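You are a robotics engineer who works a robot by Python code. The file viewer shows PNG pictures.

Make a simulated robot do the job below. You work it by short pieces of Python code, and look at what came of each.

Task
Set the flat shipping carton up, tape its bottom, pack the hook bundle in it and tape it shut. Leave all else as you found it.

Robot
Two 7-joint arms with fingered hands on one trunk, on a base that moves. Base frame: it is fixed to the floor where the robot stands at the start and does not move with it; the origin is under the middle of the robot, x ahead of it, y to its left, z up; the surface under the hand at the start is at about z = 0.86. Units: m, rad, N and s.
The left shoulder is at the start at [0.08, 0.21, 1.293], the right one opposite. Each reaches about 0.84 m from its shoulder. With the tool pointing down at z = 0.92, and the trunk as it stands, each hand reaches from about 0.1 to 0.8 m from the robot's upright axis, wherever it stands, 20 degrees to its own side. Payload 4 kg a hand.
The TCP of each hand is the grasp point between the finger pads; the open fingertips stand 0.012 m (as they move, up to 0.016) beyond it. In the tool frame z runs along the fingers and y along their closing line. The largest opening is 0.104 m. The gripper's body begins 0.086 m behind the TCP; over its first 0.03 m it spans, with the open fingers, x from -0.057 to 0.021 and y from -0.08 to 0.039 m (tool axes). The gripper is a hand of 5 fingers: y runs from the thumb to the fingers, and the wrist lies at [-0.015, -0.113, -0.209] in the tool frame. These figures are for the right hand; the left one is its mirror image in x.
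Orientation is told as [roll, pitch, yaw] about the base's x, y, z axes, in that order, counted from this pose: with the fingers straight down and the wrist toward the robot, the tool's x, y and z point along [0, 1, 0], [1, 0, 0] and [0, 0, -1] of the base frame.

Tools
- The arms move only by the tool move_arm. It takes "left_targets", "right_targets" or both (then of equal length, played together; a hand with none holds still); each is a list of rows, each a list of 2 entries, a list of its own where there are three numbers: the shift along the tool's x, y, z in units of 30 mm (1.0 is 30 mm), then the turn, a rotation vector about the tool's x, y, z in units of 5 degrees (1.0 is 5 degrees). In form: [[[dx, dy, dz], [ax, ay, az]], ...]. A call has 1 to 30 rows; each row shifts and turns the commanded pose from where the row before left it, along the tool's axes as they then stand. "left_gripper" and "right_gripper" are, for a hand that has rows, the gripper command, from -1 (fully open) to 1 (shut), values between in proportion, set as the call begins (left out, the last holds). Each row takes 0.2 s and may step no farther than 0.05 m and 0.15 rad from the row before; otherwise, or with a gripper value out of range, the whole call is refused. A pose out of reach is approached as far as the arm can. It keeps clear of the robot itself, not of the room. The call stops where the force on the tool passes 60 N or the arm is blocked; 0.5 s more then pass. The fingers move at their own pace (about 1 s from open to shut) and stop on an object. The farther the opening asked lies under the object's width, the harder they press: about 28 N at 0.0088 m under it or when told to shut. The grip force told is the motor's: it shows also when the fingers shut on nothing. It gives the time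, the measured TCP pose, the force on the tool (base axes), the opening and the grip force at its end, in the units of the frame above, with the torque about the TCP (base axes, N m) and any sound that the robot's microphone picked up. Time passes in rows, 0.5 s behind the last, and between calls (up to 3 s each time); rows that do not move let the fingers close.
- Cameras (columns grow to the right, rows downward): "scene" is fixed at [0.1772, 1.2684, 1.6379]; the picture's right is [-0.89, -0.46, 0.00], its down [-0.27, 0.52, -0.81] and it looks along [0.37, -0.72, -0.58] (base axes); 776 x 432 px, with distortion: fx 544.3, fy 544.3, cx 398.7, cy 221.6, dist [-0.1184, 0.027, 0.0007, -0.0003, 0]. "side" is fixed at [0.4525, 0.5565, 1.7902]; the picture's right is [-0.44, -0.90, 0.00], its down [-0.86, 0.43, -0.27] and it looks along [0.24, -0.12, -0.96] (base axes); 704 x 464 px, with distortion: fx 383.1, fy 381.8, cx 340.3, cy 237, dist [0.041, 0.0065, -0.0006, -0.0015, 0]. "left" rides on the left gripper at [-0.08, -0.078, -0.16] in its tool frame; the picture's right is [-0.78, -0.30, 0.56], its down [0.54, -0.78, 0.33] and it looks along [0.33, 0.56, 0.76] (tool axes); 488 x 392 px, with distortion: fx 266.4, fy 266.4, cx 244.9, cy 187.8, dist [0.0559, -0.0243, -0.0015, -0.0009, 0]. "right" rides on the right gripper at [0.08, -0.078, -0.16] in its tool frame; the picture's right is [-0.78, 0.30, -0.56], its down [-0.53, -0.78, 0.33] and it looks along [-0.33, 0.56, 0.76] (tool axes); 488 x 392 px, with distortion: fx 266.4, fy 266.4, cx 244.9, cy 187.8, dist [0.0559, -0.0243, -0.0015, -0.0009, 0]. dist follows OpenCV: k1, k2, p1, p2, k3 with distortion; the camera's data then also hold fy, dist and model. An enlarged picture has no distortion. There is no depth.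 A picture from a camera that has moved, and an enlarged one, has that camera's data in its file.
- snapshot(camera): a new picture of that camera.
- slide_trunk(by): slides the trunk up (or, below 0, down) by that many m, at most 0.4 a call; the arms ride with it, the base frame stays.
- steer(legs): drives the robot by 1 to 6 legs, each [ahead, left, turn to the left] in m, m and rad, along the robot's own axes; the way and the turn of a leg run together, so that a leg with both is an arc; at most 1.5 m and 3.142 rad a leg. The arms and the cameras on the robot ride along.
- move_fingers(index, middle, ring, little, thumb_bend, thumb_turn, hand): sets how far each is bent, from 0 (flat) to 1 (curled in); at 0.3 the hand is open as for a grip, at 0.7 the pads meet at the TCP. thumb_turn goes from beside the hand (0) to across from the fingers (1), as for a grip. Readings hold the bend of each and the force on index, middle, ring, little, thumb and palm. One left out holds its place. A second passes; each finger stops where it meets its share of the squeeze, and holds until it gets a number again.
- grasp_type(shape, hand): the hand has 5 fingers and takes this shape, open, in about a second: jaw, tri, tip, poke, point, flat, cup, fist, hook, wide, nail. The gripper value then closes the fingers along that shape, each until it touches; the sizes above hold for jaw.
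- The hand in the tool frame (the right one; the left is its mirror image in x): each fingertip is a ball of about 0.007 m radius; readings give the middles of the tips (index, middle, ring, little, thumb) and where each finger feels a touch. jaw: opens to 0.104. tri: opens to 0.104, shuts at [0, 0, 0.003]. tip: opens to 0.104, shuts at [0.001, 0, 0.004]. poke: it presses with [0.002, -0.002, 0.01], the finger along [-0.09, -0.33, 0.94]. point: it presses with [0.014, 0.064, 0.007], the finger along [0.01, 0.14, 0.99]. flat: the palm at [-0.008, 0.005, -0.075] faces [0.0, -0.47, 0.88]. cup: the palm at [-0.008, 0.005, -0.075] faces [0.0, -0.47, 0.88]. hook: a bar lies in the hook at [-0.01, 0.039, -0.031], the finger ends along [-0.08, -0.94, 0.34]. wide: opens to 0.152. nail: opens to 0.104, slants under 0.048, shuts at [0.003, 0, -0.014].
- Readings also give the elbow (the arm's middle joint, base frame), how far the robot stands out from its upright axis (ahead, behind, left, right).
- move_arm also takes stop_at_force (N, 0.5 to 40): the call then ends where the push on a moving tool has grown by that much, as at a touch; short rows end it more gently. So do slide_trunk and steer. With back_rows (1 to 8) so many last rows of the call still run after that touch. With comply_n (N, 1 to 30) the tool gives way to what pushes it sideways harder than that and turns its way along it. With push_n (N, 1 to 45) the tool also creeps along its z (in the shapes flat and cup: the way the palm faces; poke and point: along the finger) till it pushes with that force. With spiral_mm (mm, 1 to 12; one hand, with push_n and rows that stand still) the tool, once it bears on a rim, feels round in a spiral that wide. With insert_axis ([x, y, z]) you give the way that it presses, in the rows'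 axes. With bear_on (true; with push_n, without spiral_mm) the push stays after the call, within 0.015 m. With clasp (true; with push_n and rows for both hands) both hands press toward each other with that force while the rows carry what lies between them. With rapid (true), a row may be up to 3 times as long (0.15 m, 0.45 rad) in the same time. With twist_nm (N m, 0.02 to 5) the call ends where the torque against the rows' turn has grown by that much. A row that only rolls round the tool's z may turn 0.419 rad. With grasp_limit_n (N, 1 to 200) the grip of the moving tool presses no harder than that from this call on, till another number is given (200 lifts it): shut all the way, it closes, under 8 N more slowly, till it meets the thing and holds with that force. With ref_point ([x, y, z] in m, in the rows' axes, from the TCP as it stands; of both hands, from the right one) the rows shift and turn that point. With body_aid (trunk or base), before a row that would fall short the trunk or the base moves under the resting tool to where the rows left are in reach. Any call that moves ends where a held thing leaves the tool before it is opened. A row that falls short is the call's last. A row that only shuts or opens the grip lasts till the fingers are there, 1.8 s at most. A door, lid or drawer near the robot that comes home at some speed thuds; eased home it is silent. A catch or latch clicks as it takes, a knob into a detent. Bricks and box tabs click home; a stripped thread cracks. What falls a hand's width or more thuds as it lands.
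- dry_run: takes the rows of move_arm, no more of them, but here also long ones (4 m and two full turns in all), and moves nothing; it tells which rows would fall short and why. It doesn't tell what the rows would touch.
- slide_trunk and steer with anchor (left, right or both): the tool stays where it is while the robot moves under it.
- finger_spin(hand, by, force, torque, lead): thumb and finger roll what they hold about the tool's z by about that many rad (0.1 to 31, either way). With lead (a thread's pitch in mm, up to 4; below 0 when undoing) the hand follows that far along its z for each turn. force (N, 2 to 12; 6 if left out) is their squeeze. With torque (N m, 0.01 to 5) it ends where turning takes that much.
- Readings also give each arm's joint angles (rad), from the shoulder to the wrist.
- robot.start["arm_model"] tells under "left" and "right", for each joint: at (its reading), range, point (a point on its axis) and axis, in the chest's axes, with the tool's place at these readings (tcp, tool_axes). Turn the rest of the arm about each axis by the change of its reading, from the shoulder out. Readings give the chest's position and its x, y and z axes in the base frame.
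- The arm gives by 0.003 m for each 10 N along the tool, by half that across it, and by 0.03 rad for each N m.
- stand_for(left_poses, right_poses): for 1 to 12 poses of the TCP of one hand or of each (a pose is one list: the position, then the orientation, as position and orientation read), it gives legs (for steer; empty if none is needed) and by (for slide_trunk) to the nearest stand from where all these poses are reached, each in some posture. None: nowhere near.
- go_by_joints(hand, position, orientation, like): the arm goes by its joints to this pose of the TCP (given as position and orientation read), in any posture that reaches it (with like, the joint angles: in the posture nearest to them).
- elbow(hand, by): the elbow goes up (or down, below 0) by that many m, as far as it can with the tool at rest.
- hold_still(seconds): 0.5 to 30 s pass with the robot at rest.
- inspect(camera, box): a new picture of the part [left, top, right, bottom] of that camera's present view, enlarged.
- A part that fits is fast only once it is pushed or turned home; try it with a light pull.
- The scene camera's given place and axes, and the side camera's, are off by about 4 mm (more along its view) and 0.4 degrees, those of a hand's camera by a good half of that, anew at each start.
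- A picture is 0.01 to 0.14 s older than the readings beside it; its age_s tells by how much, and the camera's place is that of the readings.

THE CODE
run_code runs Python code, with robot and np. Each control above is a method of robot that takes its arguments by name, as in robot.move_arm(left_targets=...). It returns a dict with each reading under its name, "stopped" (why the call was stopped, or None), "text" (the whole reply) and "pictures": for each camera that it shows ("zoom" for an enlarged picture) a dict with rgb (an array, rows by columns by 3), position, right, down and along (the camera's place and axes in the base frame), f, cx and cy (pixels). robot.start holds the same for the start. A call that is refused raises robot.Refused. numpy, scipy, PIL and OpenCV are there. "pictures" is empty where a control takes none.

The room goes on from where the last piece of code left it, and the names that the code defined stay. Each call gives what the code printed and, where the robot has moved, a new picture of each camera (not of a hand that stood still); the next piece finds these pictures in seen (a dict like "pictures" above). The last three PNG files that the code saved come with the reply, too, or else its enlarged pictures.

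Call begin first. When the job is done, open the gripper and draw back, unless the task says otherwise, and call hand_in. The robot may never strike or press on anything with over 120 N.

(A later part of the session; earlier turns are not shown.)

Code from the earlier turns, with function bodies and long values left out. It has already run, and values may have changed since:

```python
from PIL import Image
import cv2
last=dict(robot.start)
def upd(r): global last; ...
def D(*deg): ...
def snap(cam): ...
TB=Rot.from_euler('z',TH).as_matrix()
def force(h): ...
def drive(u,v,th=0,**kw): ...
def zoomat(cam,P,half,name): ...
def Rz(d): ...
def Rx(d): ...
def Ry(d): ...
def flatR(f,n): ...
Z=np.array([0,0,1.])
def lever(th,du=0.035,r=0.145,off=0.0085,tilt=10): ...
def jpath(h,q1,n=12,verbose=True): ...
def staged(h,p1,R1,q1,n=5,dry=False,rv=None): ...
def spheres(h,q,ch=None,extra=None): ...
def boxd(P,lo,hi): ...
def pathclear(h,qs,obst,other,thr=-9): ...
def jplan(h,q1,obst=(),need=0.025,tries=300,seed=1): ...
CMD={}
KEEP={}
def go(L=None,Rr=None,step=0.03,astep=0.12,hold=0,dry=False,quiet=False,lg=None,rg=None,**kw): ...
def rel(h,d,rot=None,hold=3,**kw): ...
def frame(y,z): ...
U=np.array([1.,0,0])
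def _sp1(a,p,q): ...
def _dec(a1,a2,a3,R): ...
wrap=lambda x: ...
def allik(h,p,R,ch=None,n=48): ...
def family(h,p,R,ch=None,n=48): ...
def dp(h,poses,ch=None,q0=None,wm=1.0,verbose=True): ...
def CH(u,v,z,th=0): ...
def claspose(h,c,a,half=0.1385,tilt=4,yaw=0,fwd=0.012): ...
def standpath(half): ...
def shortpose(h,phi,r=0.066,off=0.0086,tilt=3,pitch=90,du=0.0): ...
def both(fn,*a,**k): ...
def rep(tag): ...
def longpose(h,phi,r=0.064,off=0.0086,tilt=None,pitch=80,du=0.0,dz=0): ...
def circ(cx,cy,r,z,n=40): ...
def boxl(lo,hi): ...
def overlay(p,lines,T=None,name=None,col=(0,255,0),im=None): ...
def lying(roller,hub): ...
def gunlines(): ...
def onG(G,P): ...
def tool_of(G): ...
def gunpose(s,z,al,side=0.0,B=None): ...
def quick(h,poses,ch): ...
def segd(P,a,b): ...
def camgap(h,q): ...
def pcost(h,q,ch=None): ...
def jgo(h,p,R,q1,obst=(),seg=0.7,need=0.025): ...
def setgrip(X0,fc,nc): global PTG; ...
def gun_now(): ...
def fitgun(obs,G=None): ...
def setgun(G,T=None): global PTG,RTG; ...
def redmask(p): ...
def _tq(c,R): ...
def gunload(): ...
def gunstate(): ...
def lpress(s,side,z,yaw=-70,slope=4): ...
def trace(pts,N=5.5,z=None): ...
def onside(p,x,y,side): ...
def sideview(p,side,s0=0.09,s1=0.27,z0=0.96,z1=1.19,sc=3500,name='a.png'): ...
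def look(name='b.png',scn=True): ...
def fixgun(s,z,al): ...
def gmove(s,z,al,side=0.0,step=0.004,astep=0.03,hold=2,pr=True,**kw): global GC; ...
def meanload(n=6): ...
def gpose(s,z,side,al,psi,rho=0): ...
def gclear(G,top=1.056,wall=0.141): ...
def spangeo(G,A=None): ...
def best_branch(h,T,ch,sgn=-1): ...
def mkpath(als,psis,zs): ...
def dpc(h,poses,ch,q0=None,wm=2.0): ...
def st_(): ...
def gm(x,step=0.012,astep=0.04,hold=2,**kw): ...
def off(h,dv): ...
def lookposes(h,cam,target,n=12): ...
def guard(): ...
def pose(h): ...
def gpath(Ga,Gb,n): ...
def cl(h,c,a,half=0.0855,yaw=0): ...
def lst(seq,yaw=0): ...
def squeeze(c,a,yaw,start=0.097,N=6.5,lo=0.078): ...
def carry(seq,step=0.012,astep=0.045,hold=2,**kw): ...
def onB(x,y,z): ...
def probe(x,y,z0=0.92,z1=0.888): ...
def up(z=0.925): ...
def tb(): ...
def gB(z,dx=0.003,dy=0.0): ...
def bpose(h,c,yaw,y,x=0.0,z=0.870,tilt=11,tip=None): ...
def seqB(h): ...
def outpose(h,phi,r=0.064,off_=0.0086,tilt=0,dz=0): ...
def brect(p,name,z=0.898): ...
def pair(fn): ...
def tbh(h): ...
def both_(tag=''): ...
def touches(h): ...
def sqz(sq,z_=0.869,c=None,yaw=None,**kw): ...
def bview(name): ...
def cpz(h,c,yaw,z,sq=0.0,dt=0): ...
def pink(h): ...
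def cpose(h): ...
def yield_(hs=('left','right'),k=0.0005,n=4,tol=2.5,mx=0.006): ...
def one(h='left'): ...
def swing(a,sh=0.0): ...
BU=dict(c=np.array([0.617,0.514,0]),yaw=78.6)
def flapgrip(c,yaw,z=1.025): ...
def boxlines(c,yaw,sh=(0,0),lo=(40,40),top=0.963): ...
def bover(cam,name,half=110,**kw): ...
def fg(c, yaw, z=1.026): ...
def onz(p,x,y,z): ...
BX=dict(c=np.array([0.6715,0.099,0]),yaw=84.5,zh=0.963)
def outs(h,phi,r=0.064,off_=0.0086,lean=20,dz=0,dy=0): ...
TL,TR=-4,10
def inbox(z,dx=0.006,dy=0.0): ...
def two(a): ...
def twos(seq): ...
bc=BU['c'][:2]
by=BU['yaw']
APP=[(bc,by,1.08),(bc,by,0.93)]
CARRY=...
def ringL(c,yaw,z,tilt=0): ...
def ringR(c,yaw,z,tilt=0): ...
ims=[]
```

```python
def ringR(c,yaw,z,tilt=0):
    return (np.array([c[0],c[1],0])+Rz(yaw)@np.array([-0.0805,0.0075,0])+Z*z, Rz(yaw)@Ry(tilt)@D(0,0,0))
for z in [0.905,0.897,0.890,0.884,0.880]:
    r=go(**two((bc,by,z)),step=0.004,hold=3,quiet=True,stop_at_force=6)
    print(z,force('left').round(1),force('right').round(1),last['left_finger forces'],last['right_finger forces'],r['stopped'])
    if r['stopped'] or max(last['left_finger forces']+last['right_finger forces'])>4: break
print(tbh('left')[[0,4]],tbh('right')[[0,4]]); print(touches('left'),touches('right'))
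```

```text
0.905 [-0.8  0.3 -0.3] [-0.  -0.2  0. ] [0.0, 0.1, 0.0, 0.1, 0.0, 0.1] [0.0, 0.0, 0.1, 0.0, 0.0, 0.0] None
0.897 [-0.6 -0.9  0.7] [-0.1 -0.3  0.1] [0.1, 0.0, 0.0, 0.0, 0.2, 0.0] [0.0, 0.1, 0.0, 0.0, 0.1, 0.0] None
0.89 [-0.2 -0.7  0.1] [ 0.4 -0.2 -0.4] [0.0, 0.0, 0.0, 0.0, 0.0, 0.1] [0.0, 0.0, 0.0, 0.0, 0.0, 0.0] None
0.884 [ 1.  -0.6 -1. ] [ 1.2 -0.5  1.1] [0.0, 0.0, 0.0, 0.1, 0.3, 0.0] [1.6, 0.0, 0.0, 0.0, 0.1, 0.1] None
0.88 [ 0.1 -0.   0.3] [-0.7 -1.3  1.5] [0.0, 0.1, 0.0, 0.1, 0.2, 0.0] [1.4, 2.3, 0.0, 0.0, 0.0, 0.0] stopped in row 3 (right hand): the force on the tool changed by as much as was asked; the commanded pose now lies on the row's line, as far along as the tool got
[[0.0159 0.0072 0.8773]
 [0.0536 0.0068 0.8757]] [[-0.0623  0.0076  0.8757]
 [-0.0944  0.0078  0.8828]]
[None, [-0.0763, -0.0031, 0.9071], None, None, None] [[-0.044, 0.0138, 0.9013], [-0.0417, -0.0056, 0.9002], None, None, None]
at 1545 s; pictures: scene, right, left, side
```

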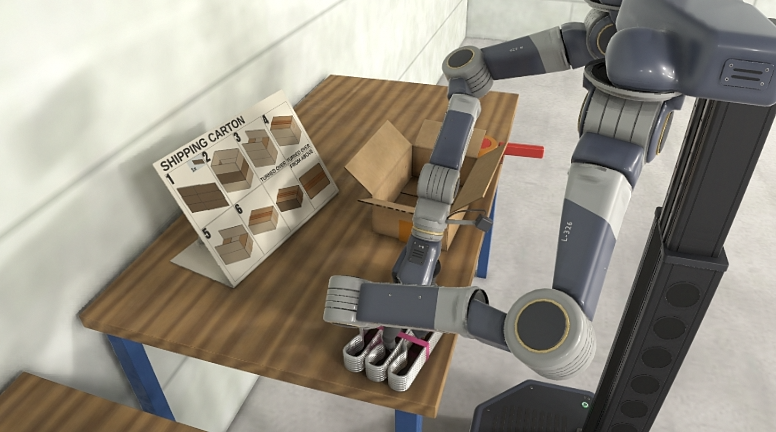

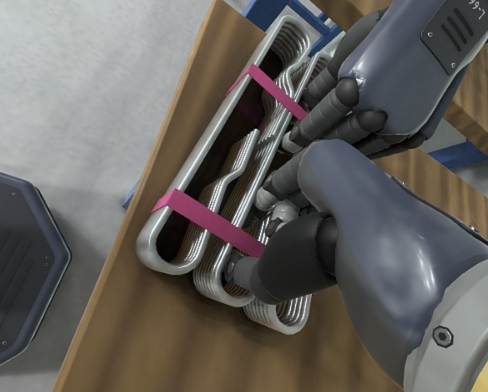

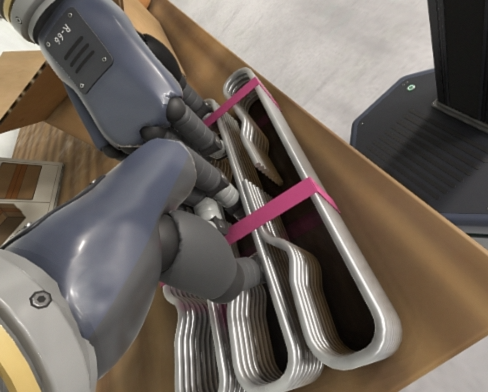

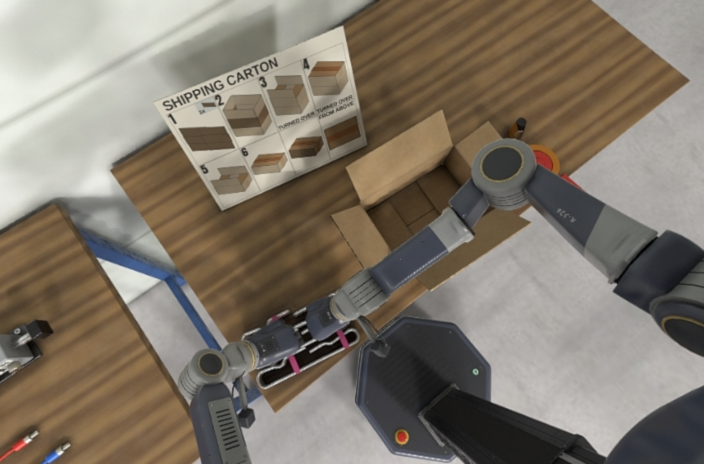

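```python
CMD.clear()
pr,Rr_=pose('right'); e1=Rz(by)@U
r=go(L=ringL(bc,by,0.880,TL),Rr=(pr-e1*0.003+Z*0.0005,ringR(bc,by,0.88,TR)[1]),step=0.002,hold=2,quiet=True)
print(tbh('left')[[0,4]],tbh('right')[[0,4]],last['right_finger forces'])
KEEP['left']=KEEP['right']=True
r=go(L=cpose('left'),Rr=cpose('right'),hold=7,lg=1,rg=1,grasp_limit_n=200)
print(tbh('left')[[0,4]],tbh('right')[[0,4]]); print(touches('left'),touches('right'))
```

```text
[[0.0184 0.0059 0.8773]
 [0.0568 0.0047 0.8752]] [[-0.0663  0.0066  0.8777]
 [-0.0986  0.0064  0.8841]] [0.0, 2.6, 0.0, 0.0, 0.1, 0.0]
L p [0.6177 0.5512 0.881 ] o [   0.    -4.  -101.3] F [ 2.6 -1.4  0.3] T [0.03 0.08 0.05] w 0.0 g 27.7 ff [5.6, 0.0, 0.0, 0.1, 2.9, 0.1]
R p [0.5941 0.4343 0.8831] o [ 0.2 10.3 78.6] F [-0.8 -4.1 -0.6] T [ 0.08 -0.02 -0.05] w 0.0002 g 27.9 ff [4.3, 0.6, 0.0, 0.1, 1.5, 0.0]
stops so far 8, the hardest at 60 N
[[0.033  0.0092 0.8775]
 [0.0411 0.006  0.8787]] [[-0.0832  0.0098  0.8811]
 [-0.0914  0.0053  0.8824]]
[[0.0283, 0.0136, 0.8995], None, None, None, [0.0441, 0.0062, 0.8992]] [[-0.0727, 0.0144, 0.9003], [-0.0527, -0.0042, 0.9003], None, None, [-0.088, 0.0053, 0.901]]
at 1550 s; pictures: scene, right, left, side
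```

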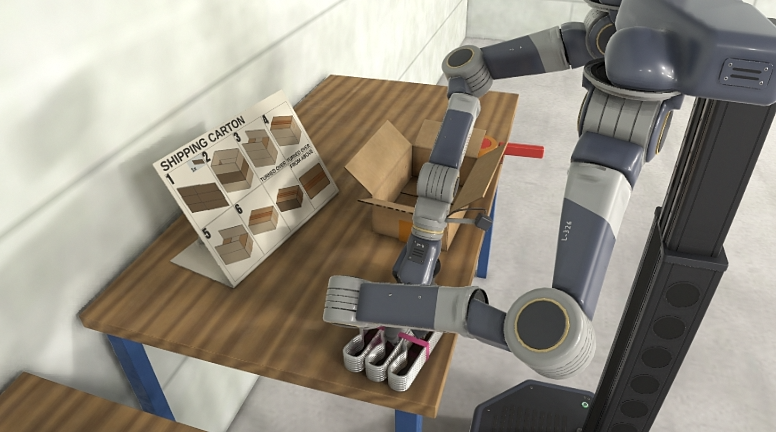

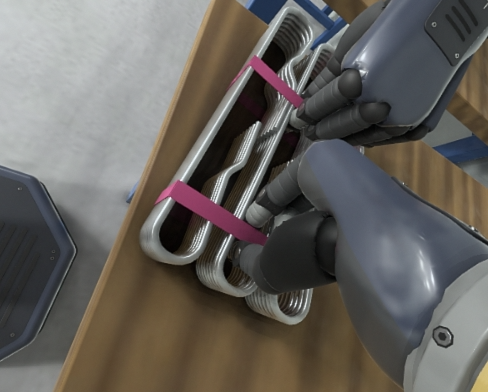

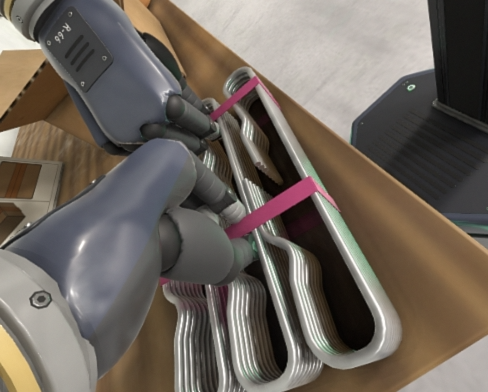

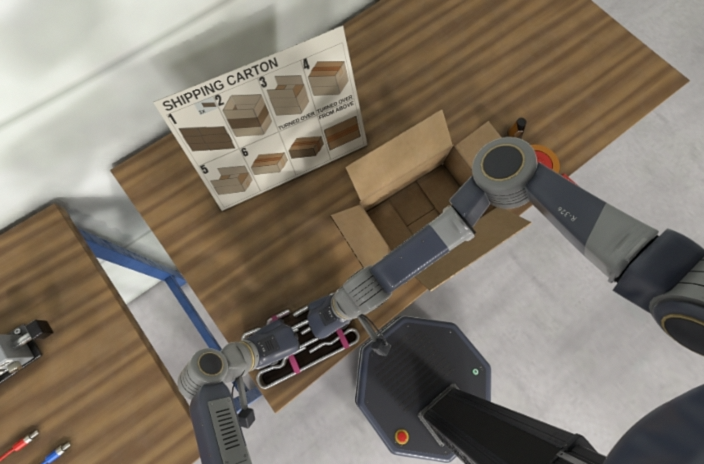

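```python
REL={h:(Rz(-by)@(cpose(h)[0]-BU['c']),Rz(-by)@cpose(h)[1]) for h in('left','right')}
print({h:REL[h][0] for h in REL})
def cp(h,c,yaw,dz,dzr=0): return (np.array([c[0],c[1],0])+Rz(yaw)@REL[h][0]+Z*(dz+(dzr if h=='right' else 0)),Rz(yaw)@REL[h][1])
def car(seq,step=0.006,astep=0.03,hold=3,**kw):
    r=go(L=[cp('left',*a) for a in seq],Rr=[cp('right',*a) for a in seq],step=step,astep=astep,hold=hold,quiet=True,**kw)
    if not kw.get('dry'): print(seq[-1][2:],force('left').round(1),force('right').round(1),[last['left_finger forces'][i] for i in(0,1,4)],[last['right_finger forces'][i] for i in(0,1,4)],last['left_opening'] if 'left_opening' in last else '',last.get('right_opening'),r['stopped'] or '',r.get('heard') or '')
    return r
for dz in [0.005,0.010,0.016,0.024,0.035]:
    r=car([(bc,by,dz)],step=0.003)
    if r['stopped']: break
print(tbh('left')[[0,4]],tbh('right')[[0,4]]); print(touches('left'),touches('right'))
zoomat('scene',onB(0,0,0.9),60,'z2.png');
```

```text
{'left': array([0.0355, 0.0072, 0.88  ]), 'right': array([-0.0797,  0.0078,  0.8834])}
(0.005,) [ 0.9  3.1 -7.2] [-1.2 -1.9 -9.3] [6.1, 0.0, 3.3] [9.2, 0.0, 0.0]  None  
(0.01,) [ 1.5  3.6 -9. ] [-0.9 -3.6 -8.4] [6.8, 0.1, 1.1] [8.7, 0.0, 0.1]  None  
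(0.016,) [ -0.1   3.4 -12.1] [-0.9 -4.  -6.4] [9.7, 0.1, 0.2] [8.2, 0.1, 0.2]  None  
(0.024,) [  0.7   2.2 -13.5] [-0.3 -3.  -6.7] [11.8, 0.1, 0.0] [8.6, 0.0, 0.0]  None  
(0.035,) [  0.9   3.4 -13.7] [-2.  -3.8 -6.2] [11.6, 0.0, 0.0] [8.3, 0.0, 0.1]  None  
[[0.0339 0.009  0.9114]
 [0.0424 0.0066 0.9122]] [[-0.0836  0.0095  0.9142]
 [-0.0907  0.0047  0.9146]]
[[0.032, 0.012, 0.9282], None, None, None, None] [[-0.0739, 0.012, 0.9313], None, None, None, None]
at 1556 s; pictures: scene, right, left, side, z2.png
```

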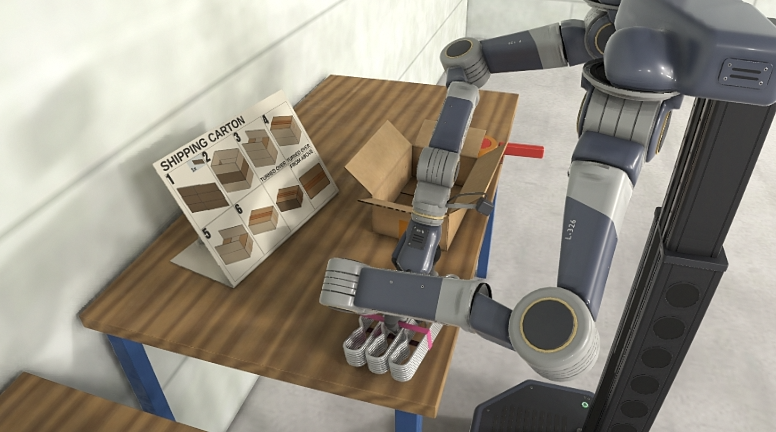

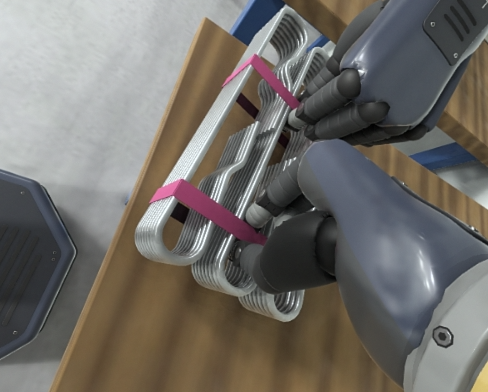

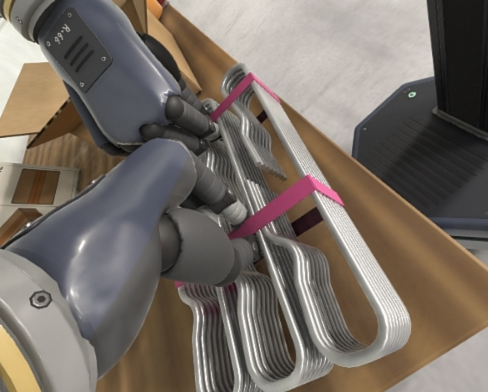

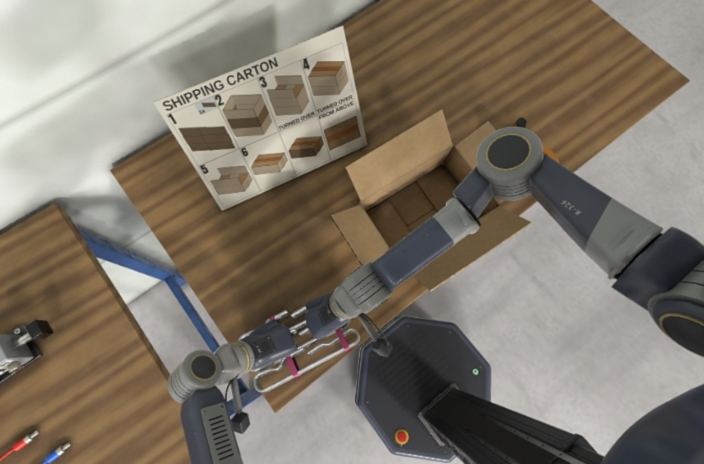

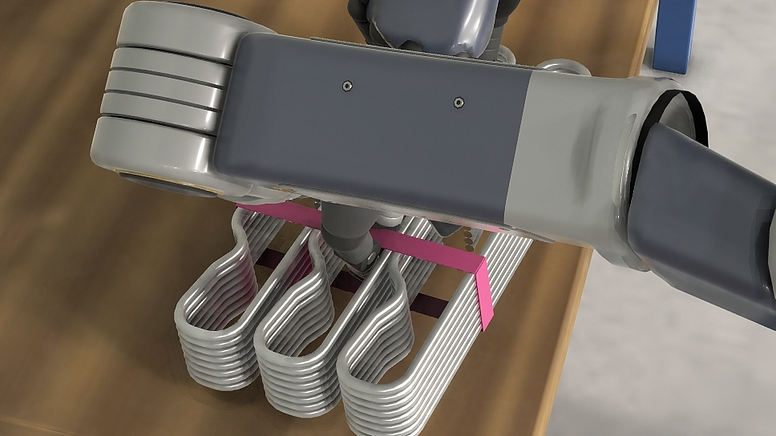

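```python
upd(robot.hold_still(seconds=5)); print(force('left').round(1),force('right').round(1),last['left_finger forces'],last['right_finger forces'])
print(tbh('left')[[0,4]],tbh('right')[[0,4]]); print(touches('left'),touches('right'))
def bundlines():
    L=[]
    for x0,x1,y0,y1 in[(0.0305,0.0425,0.068,-0.068),(-0.0895,-0.0775,0.069,-0.057)]:
        for z in(0,-0.039): L.append(np.array([[x0,y0,z],[x1,y0,z],[x1,y1,z],[x0,y1,z],[x0,y0,z]]))
        for y in(y0,y1):
            for x in(x0,x1): L.append(np.array([[x,y,0],[x,y,-0.039]]))
    for k in range(3):
        y=0.0675-k*0.045
        L.append(np.array([[-0.105,y,0],[0.11,y,0],[0.12,y-0.005,0],[0.124,y-0.02,0],[0.12,y-0.034,0],[0.11,y-0.039,0]]))
        L.append(np.array([[-0.105,y,0],[-0.116,y-0.006,0],[-0.1205,y-0.017,0],[-0.116,y-0.029,0],[-0.105,y-0.034,0]]))
    return L
PB={'scene':zoomat('scene',onB(0,0,0.92),60,'z2.png'),'side':zoomat('side',onB(0,0,0.92),55,'z1.png'),'left':snap('left'),'right':snap('right')}
def showB(T,PB,name='bb.png'):
    ims=[cv2.resize(overlay(PB[k],bundlines(),T),None,fx=s,fy=s) for k,s in(('scene',1),('side',1),('left',1.5),('right',1.5))]
    W=max(i.shape[1] for i in ims); pad=lambda i,H:np.pad(i,((0,H-i.shape[0]),(0,W-i.shape[1]),(0,0)))
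    H1=max(ims[0].shape[0],ims[1].shape[0]); H2=ims[2].shape[0]
    Image.fromarray(np.vstack([np.hstack([pad(ims[0],H1),pad(ims[1],H1)]),np.hstack([pad(ims[2],H2),pad(ims[3],H2)])])).save(name)
showB((onB(0,0,0.927),Rz(by)@Rx(6)),PB)
```

```text
[  0.8   2.7 -14.6] [-0.5 -3.4 -4.9] [11.7, 0.0, 0.0, 0.0, 0.1, 0.0] [8.4, 0.1, 0.0, 0.0, 0.2, 0.1]
[[0.0337 0.0089 0.9113]
 [0.0422 0.0065 0.9121]] [[-0.0837  0.0094  0.9142]
 [-0.0908  0.0046  0.9146]]
[[0.0315, 0.0109, 0.9278], None, None, None, None] [[-0.0744, 0.0112, 0.931], None, None, None, None]
at 1561 s; pictures: scene, side, z2.png, z1.png, bb.png
```

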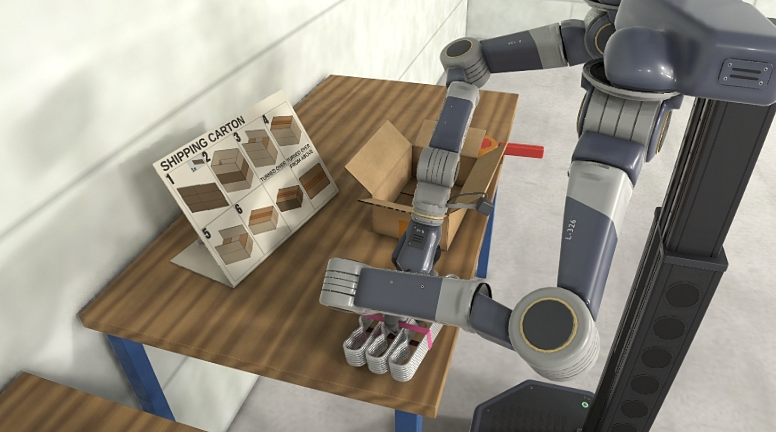

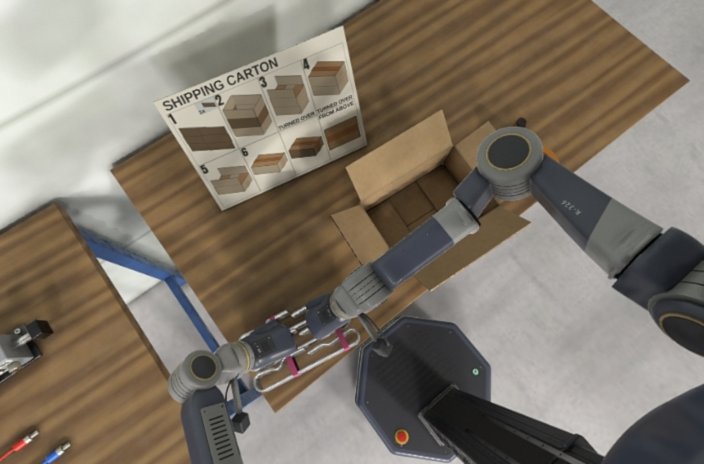

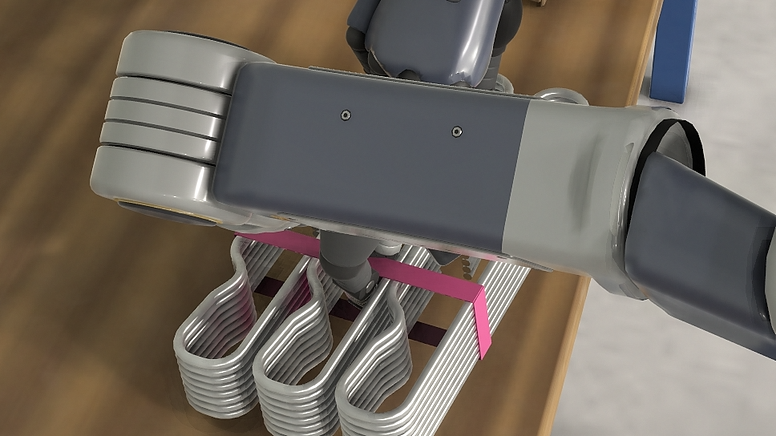

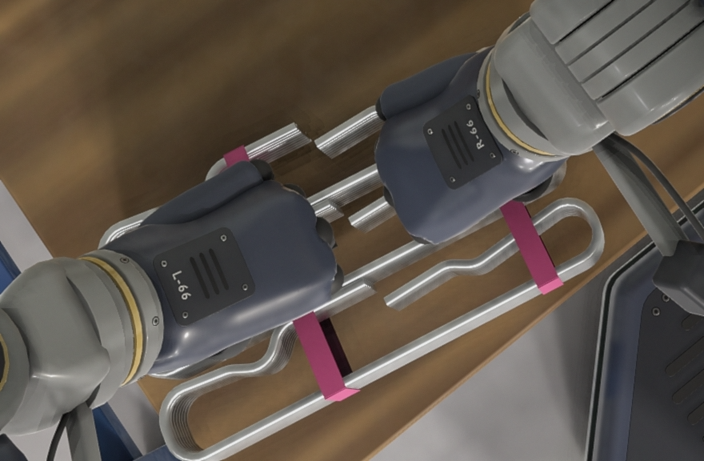

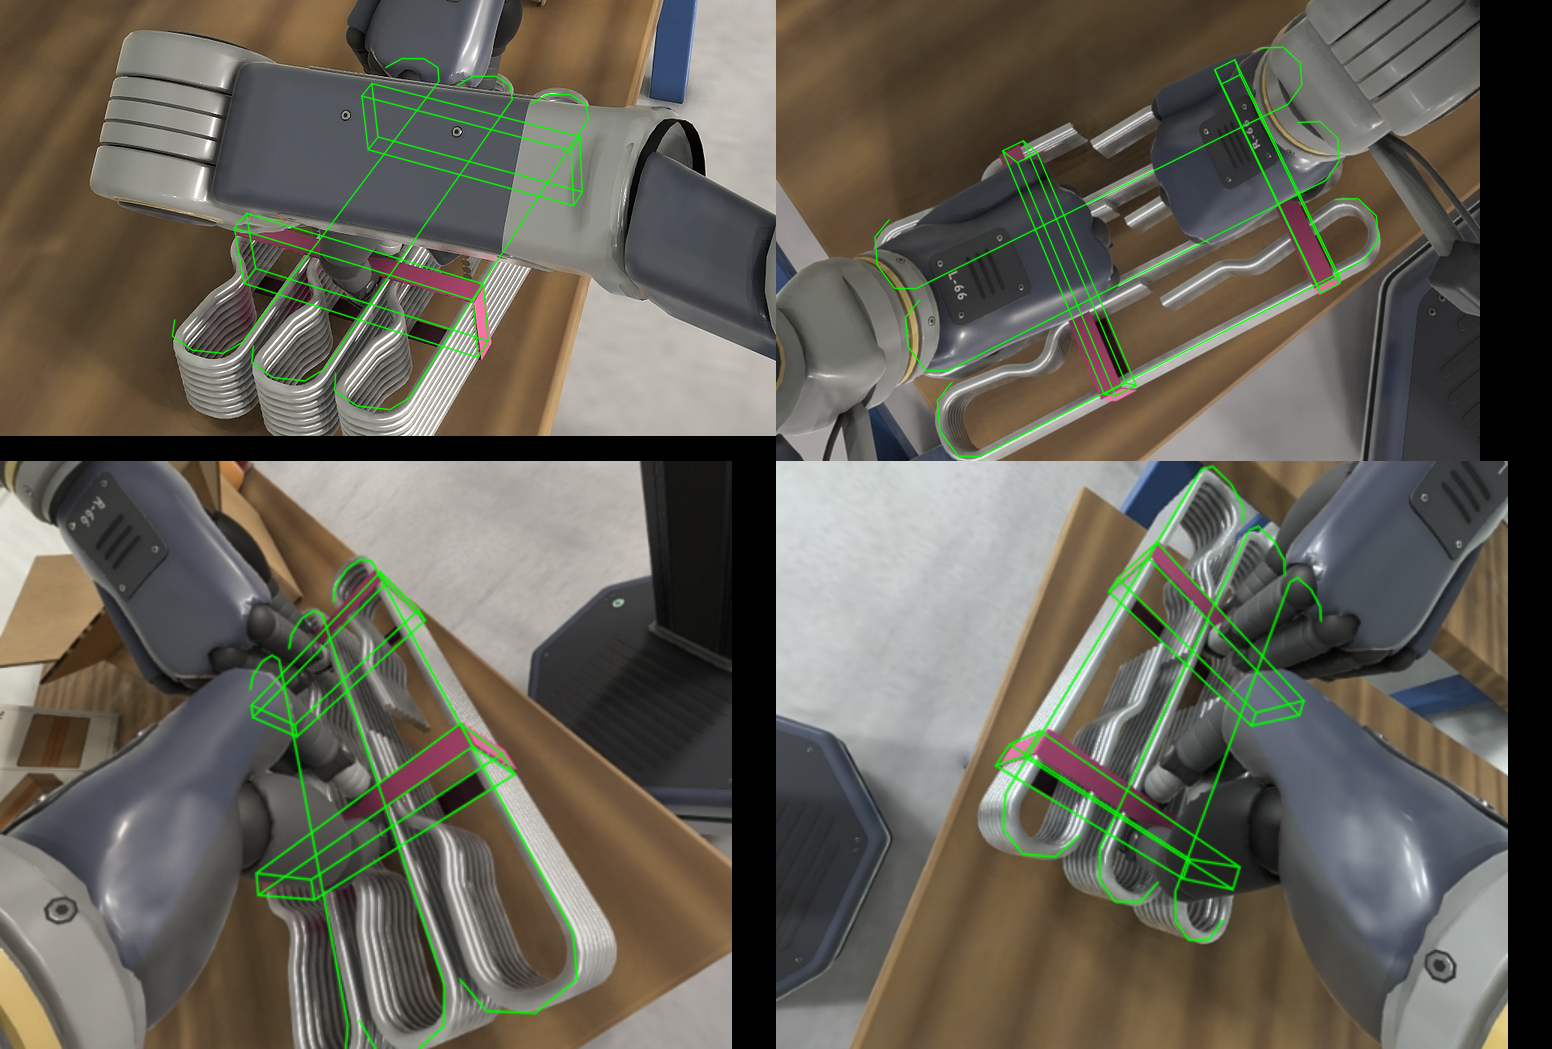

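```python
cin=lambda dx=0.002,dy=-0.003:(BX['c']+Rz(BX['yaw'])@np.array([dx,dy,0]))[:2]
P1=[(bc+np.array([0.02,0.0]),by,0.10),(bc+np.array([0.04,-0.01]),80,0.20)]
P2=[((0.672,0.33),83,0.20),(cin(),BX['yaw'],0.20)]
car(P1+P2+[(cin(),BX['yaw'],0.01)],dry=True,step=0.03)
r=car(P1,step=0.008)
if not r['stopped'] and force('left')[2]+force('right')[2]<-17:
    r=car(P2[:1],step=0.008)
    if not r['stopped']: r=car(P2[1:],step=0.008)
print(last['left_joint angles'],last['right_joint angles'],pose('left')[0],cpose('left')[0],pose('right')[0],cpose('right')[0])
```

```text
['every row is in reach']
(0.2,) [  0.6   4.1 -13.3] [-0.6 -4.7 -5.6] [11.6, 0.0, 32.8] [8.7, 0.0, 0.1]  None  
(0.2,) [  1.4   5.5 -13.9] [-0.1 -5.5 -6.2] [12.4, 0.1, 32.4] [9.0, 0.0, 0.3]  None  
(0.2,) [ -0.5   3.3 -13.5] [ 0.6 -3.8 -5.9] [13.6, 0.0, 31.6] [9.9, 0.1, 0.1]  None  
[0.106, 1.342, -1.473, 1.321, 1.684, -0.983, -0.576] [1.201, 1.452, -1.555, 1.665, 1.848, -1.347, -1.049] [0.6717 0.1362 1.0785] [0.6709 0.1367 1.08  ] [0.6621 0.0182 1.082 ] [0.6592 0.0221 1.0834]
at 1578 s; pictures: scene, right, left, side
```

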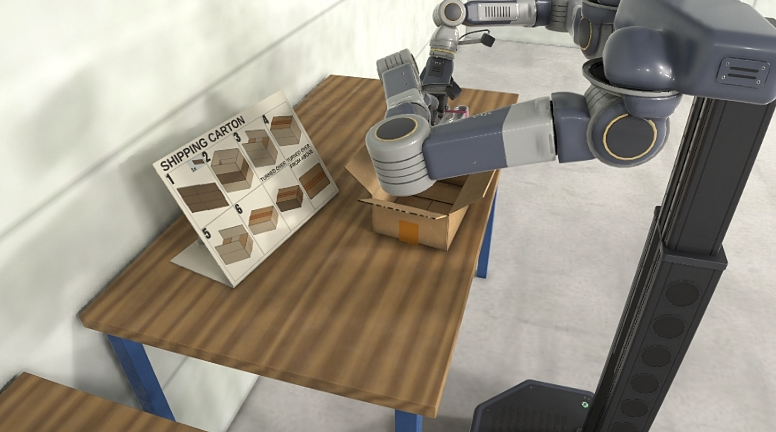

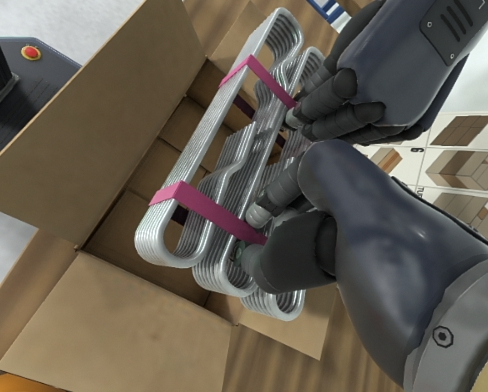

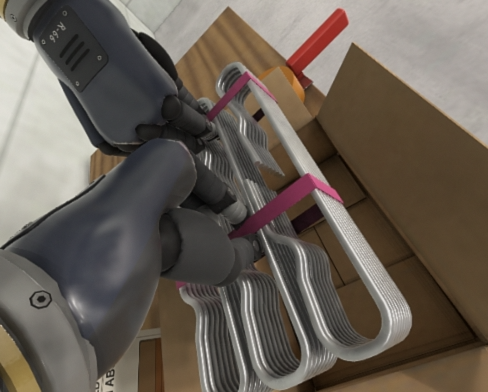

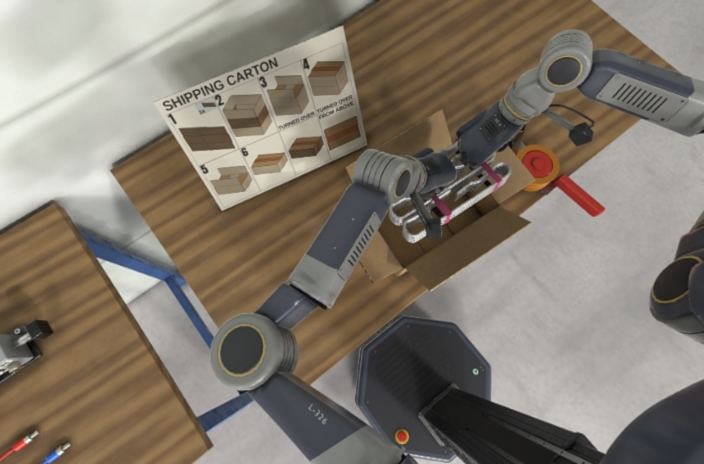

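```python
r=car([(cin(),BX['yaw'],0.128)],step=0.006)
PB={'scene':zoomat('scene',BX['c']+Z*0.97,70,'z2.png'),'side':zoomat('side',BX['c']+Z*0.97,65,'z1.png'),'left':snap('left'),'right':snap('right')}
def showBB(T,PB,name='bb.png',**kw):
    ims=[]
    for k,s in(('scene',1),('side',1),('left',1.5),('right',1.5)):
        im=overlay(PB[k],bundlines(),T); im=overlay(PB[k],boxlines(BX['c'],BX['yaw'],**kw),None,col=(0,200,255),im=im); ims.append(cv2.resize(im,None,fx=s,fy=s))
    W=max(i.shape[1] for i in ims); pad=lambda i,H:np.pad(i,((0,H-i.shape[0]),(0,W-i.shape[1]),(0,0)))
    H1=max(ims[0].shape[0],ims[1].shape[0]); H2=ims[2].shape[0]
    Image.fromarray(np.vstack([np.hstack([pad(ims[0],H1),pad(ims[1],H1)]),np.hstack([pad(ims[2],H2),pad(ims[3],H2)])])).save(name)
showBB((np.r_[cin(),0.890+0.128],Rz(BX['yaw'])@Rx(8)),PB,lo=(46,46),sh=(60,55))
print(pose('left')[0],cpose('left')[0],pose('right')[0],cpose('right')[0])
```

```text
(0.128,) [ -1.2   3.2 -14.1] [-0.6 -3.3 -6.4] [13.8, 0.0, 31.8] [10.9, 0.0, 0.3]  None  
[0.6721 0.1357 1.0063] [0.6709 0.1367 1.008 ] [0.6614 0.0173 1.0106] [0.6592 0.0221 1.0114]
at 1581 s; pictures: scene, right, left, side, z2.png, z1.png, bb.png
```

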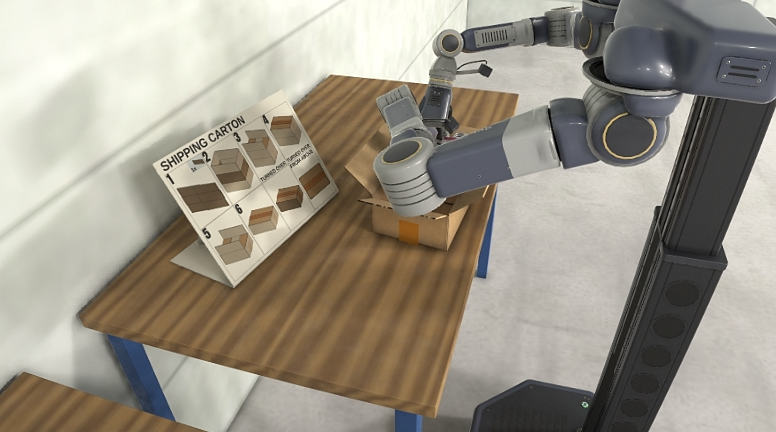

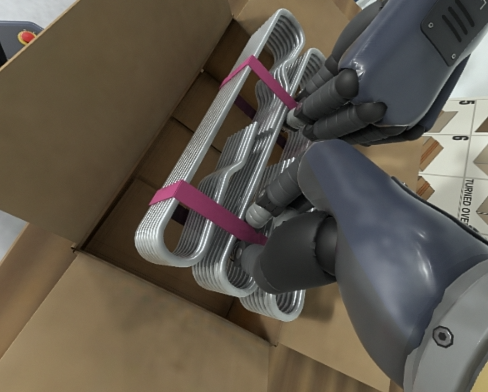

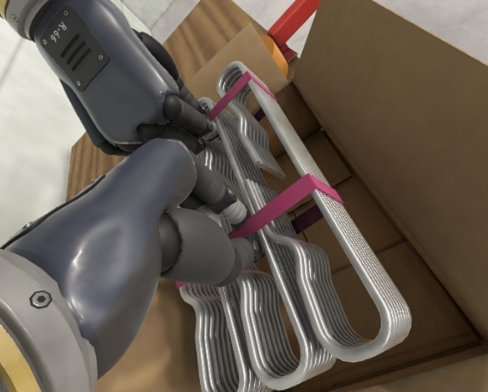

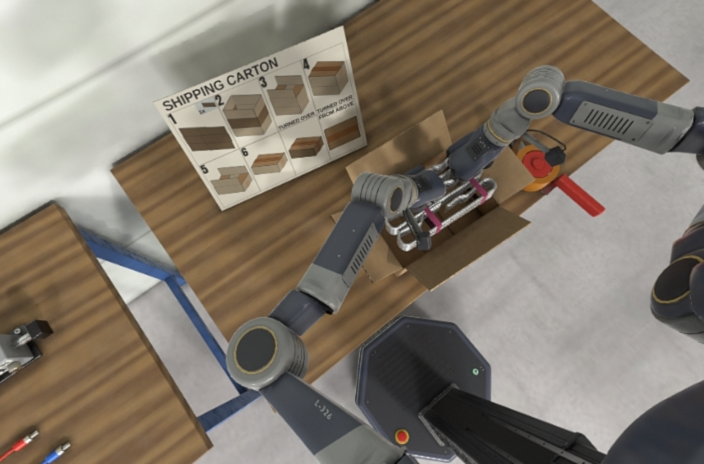

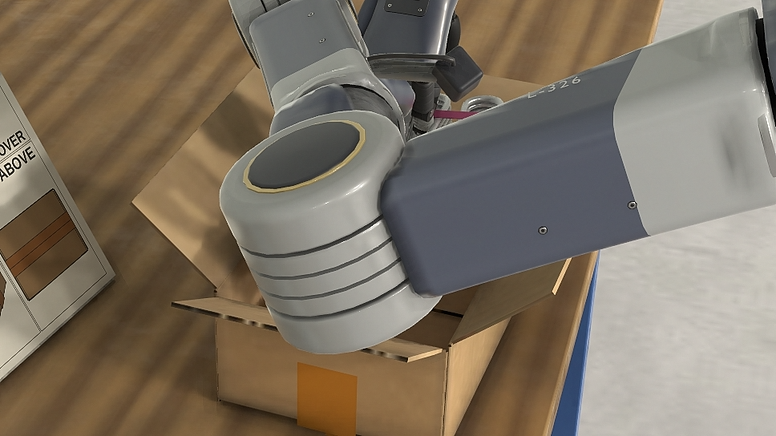

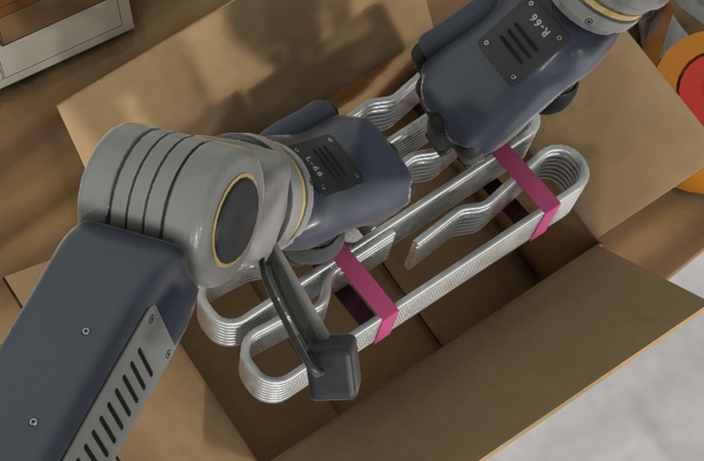

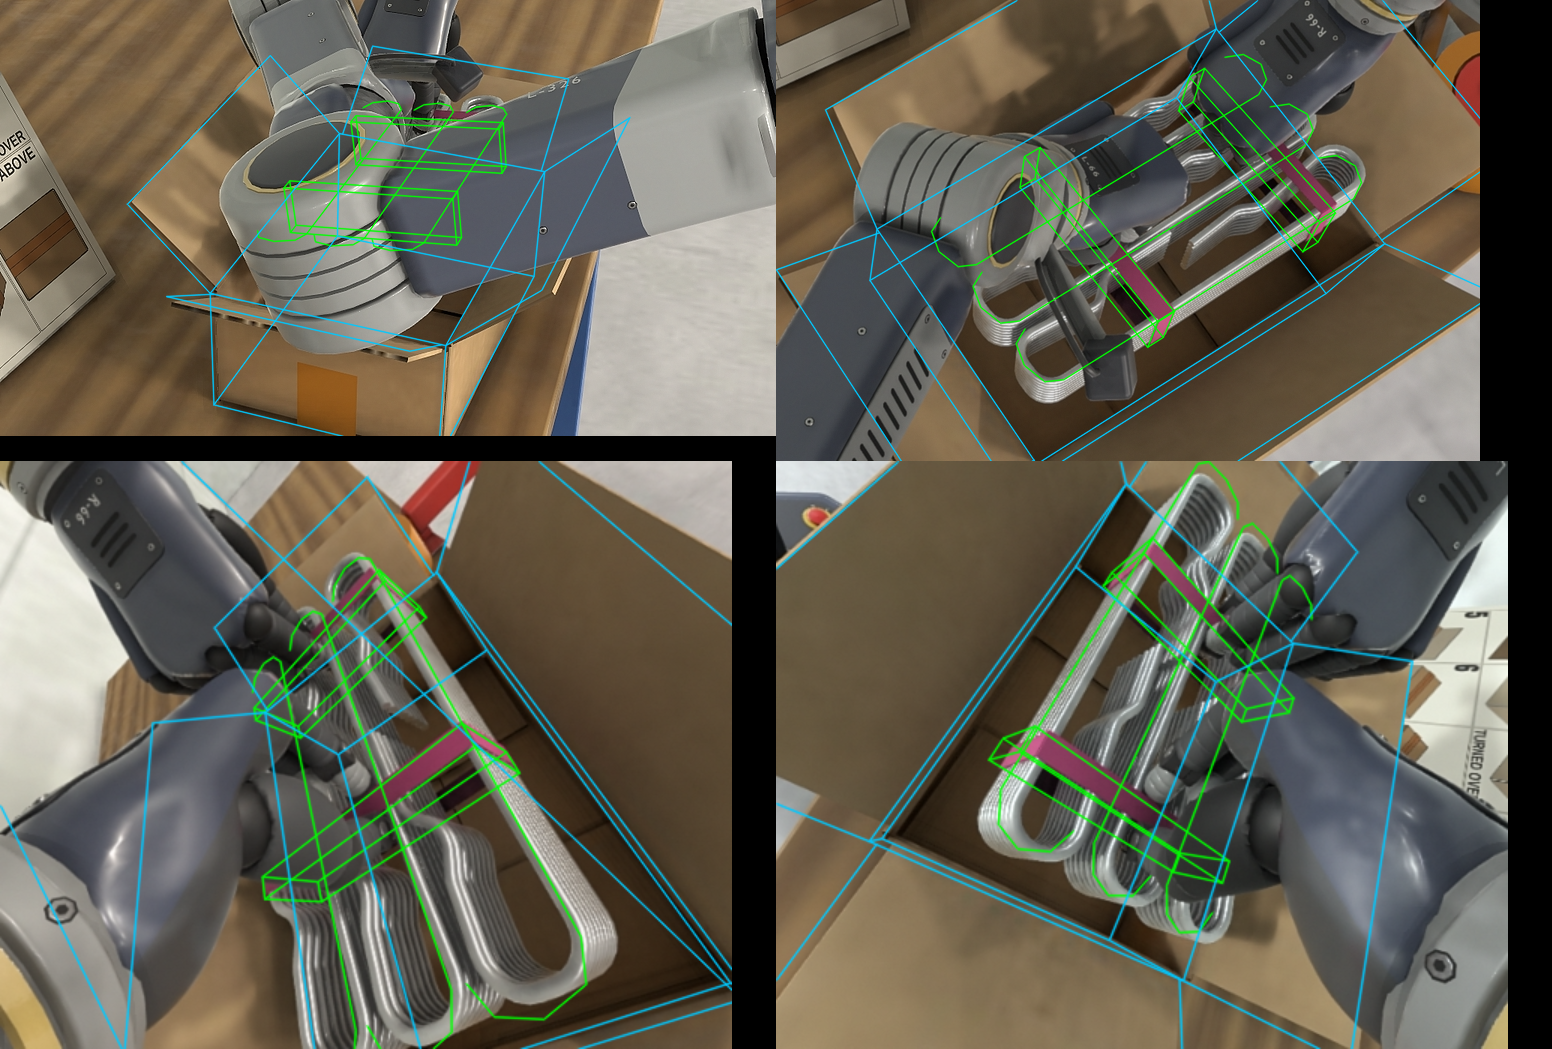

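```python
for dz in [0.110,0.095,0.07,0.045,0.030,0.022,0.016,0.011,0.008]:
    r=car([(cin(0.003),BX['yaw'],dz)],step=0.005)
    W_=-(force('left')[2]+force('right')[2])
    if r['stopped'] or (dz>0.035 and W_<16) or W_<3: break
print(pose('left')[0],pose('right')[0])
```

```text
!! off right 0.0065 0.006
(0.11,) [ -0.8   3.2 -13.5] [ 0.7 -4.6 -6.3] [14.0, 0.1, 33.6] [10.6, 0.0, 0.3]  None  
(0.095,) [ -0.6   4.2 -13.8] [-0.  -4.1 -6.3] [13.9, 0.0, 34.1] [10.5, 0.0, 0.3]  None  
  !! off right 0.0063 0.006
(0.07,) [  0.8   4.3 -12.7] [-0.6 -4.9 -6.2] [13.8, 0.0, 34.1] [10.7, 0.0, 0.3]  None  
  !! off right 0.0067 0.006
(0.045,) [ -0.1   3.8 -13.3] [ 0.1 -4.  -6.7] [14.1, 0.0, 33.9] [11.1, 0.0, 0.2]  None  
  !! off right 0.0062 0.008
(0.03,) [  0.5   3.9 -13.5] [ 0.5 -4.1 -7.4] [14.0, 0.0, 34.1] [11.3, 0.0, 0.4]  None  
  !! off right 0.0072 0.006
(0.022,) [ -0.6   4.6 -12. ] [-0.5 -5.  -5.5] [12.8, 0.0, 33.7] [10.7, 0.0, 0.5]  None  
  !! off right 0.0068 0.006
(0.016,) [-0.8  4.5 -9.2] [ 0.5 -4.4 -8.1] [11.4, 0.0, 33.1] [11.0, 0.1, 0.6]  None  
  !! off right 0.0061 0.008
(0.011,) [-1.7  3.7 -6.8] [ 1.5 -5.4 -8. ] [10.3, 0.1, 0.1] [12.2, 0.1, 0.3]  None  
  !! off right 0.0063 0.007
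(0.008,) [-1.7  3.7 -4.5] [ 0.6 -2.  -4.4] [7.4, 0.1, 0.4] [12.5, 0.1, 1.6]  None  
[0.6722 0.135  0.8912] [0.6615 0.0173 0.8902]
at 1593 s; pictures: scene, right, left, side
```

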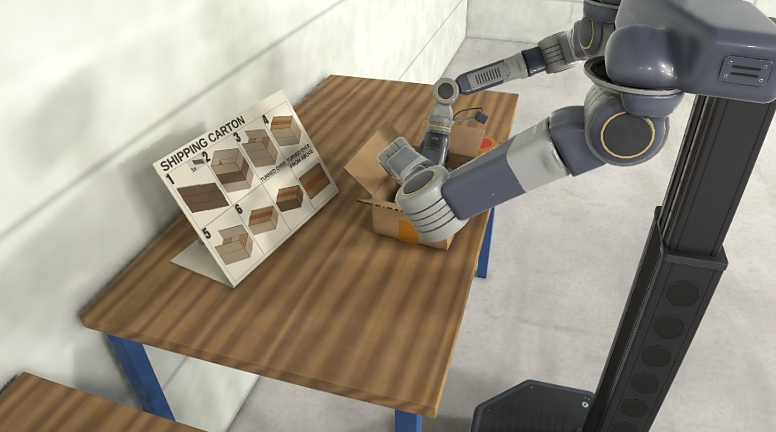

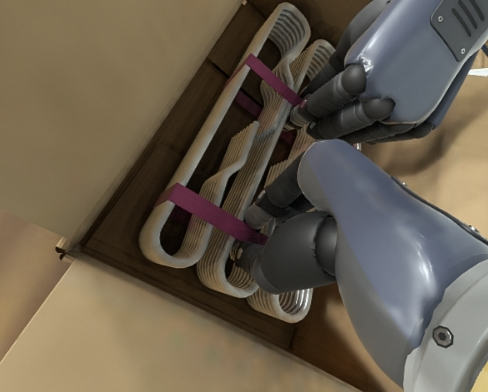

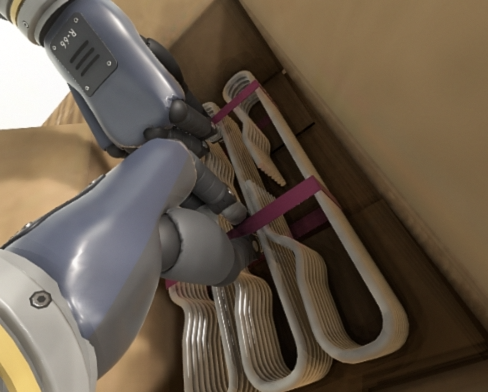

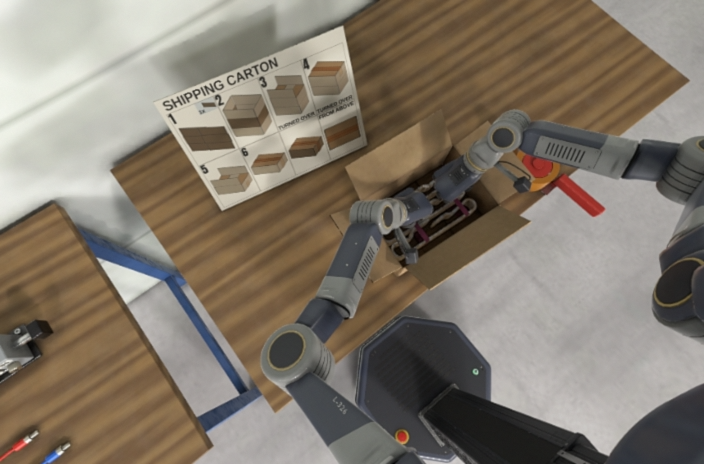

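```python
for dz in [0.005,0.003]:
    r=car([(cin(0.003),BX['yaw'],dz)],step=0.002)
    if -(force('left')[2]+force('right')[2])<3: break
r=go(L=cpose('left'),Rr=cpose('right'),hold=7,lg=0.55,rg=0.66)
KEEP['left']=KEEP['right']=False; CMD.clear()
for dzz in (0.012,0.02,0.04):
    r=go(L=off('left',(0,0,dzz)),Rr=off('right',(0,0,dzz)),step=0.005,hold=1,stop_at_force=6,quiet=True)
    print(force('left').round(1),force('right').round(1),last['left_finger forces'],last['right_finger forces'],r['stopped'])
    if r['stopped']: break
else:
    r=go(L=[off('left',(0,0,0.13)),off('left',(0,0.16,0.18))],Rr=[off('right',(0,0,0.13)),off('right',(0,-0.08,0.18))])
```

```text
!! off right 0.008 0.008
(0.005,) [ 0.5  3.3 -1.5] [ 1.2 -4.1  0.5] [4.9, 0.0, 2.9] [11.5, 1.5, 4.2]  None  
L p [0.6709 0.1354 0.8849] o [  0.1  -3.8 -95.3] F [-1.3  0.6 -0.6] T [-0.04  0.03  0.06] w 0.0253 g 0.2 ff [0.0, 0.0, 0.0, 0.1, 2.1, 0.0]
R p [0.6609 0.0226 0.8901] o [-0.1  9.9 84.6] F [0.  2.  3.3] T [ 0.12 -0.06  0.  ] w 0.0186 g 0.0 ff [1.4, 4.3, 0.1, 0.0, 0.0, 0.0]
stops so far 8, the hardest at 60 N
[-1.7 -0.2  0.1] [ 0.7 -0.6 -0.2] [0.0, 0.0, 0.0, 0.1, 0.8, 0.0] [0.0, 0.1, 0.0, 0.1, 0.4, 0.0] None
[ 0.9 -0.5 -0.3] [-0.3 -0.5 -0.5] [0.1, 0.1, 0.0, 0.0, 0.0, 0.0] [0.0, 0.0, 0.0, 0.0, 0.0, 0.0] None
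[ 0.1 -0.2 -0.6] [ 0.2 -0.6  0.4] [0.1, 0.0, 0.0, 0.0, 0.0, 0.1] [0.0, 0.0, 0.0, 0.0, 0.0, 0.1] None
L p [0.6701 0.2978 1.1375] o [  0.   -3.9 -95.6] F [-0.1 -0.1 -0.1] T [ 0.03  0.03 -0.04] w 0.0243 g 0.0 ff [0.0, 0.1, 0.0, 0.1, 0.1, 0.0]
R p [ 0.6601 -0.057   1.1413] o [-0.1 10.2 84.6] F [ 0.2 -0.4  0.6] T [-0.03  0.02  0.01] w 0.0187 g 0.1 ff [0.1, 0.0, 0.1, 0.0, 0.0, 0.0]
stops so far 8, the hardest at 60 N
at 1605 s; pictures: scene, right, left, side
```

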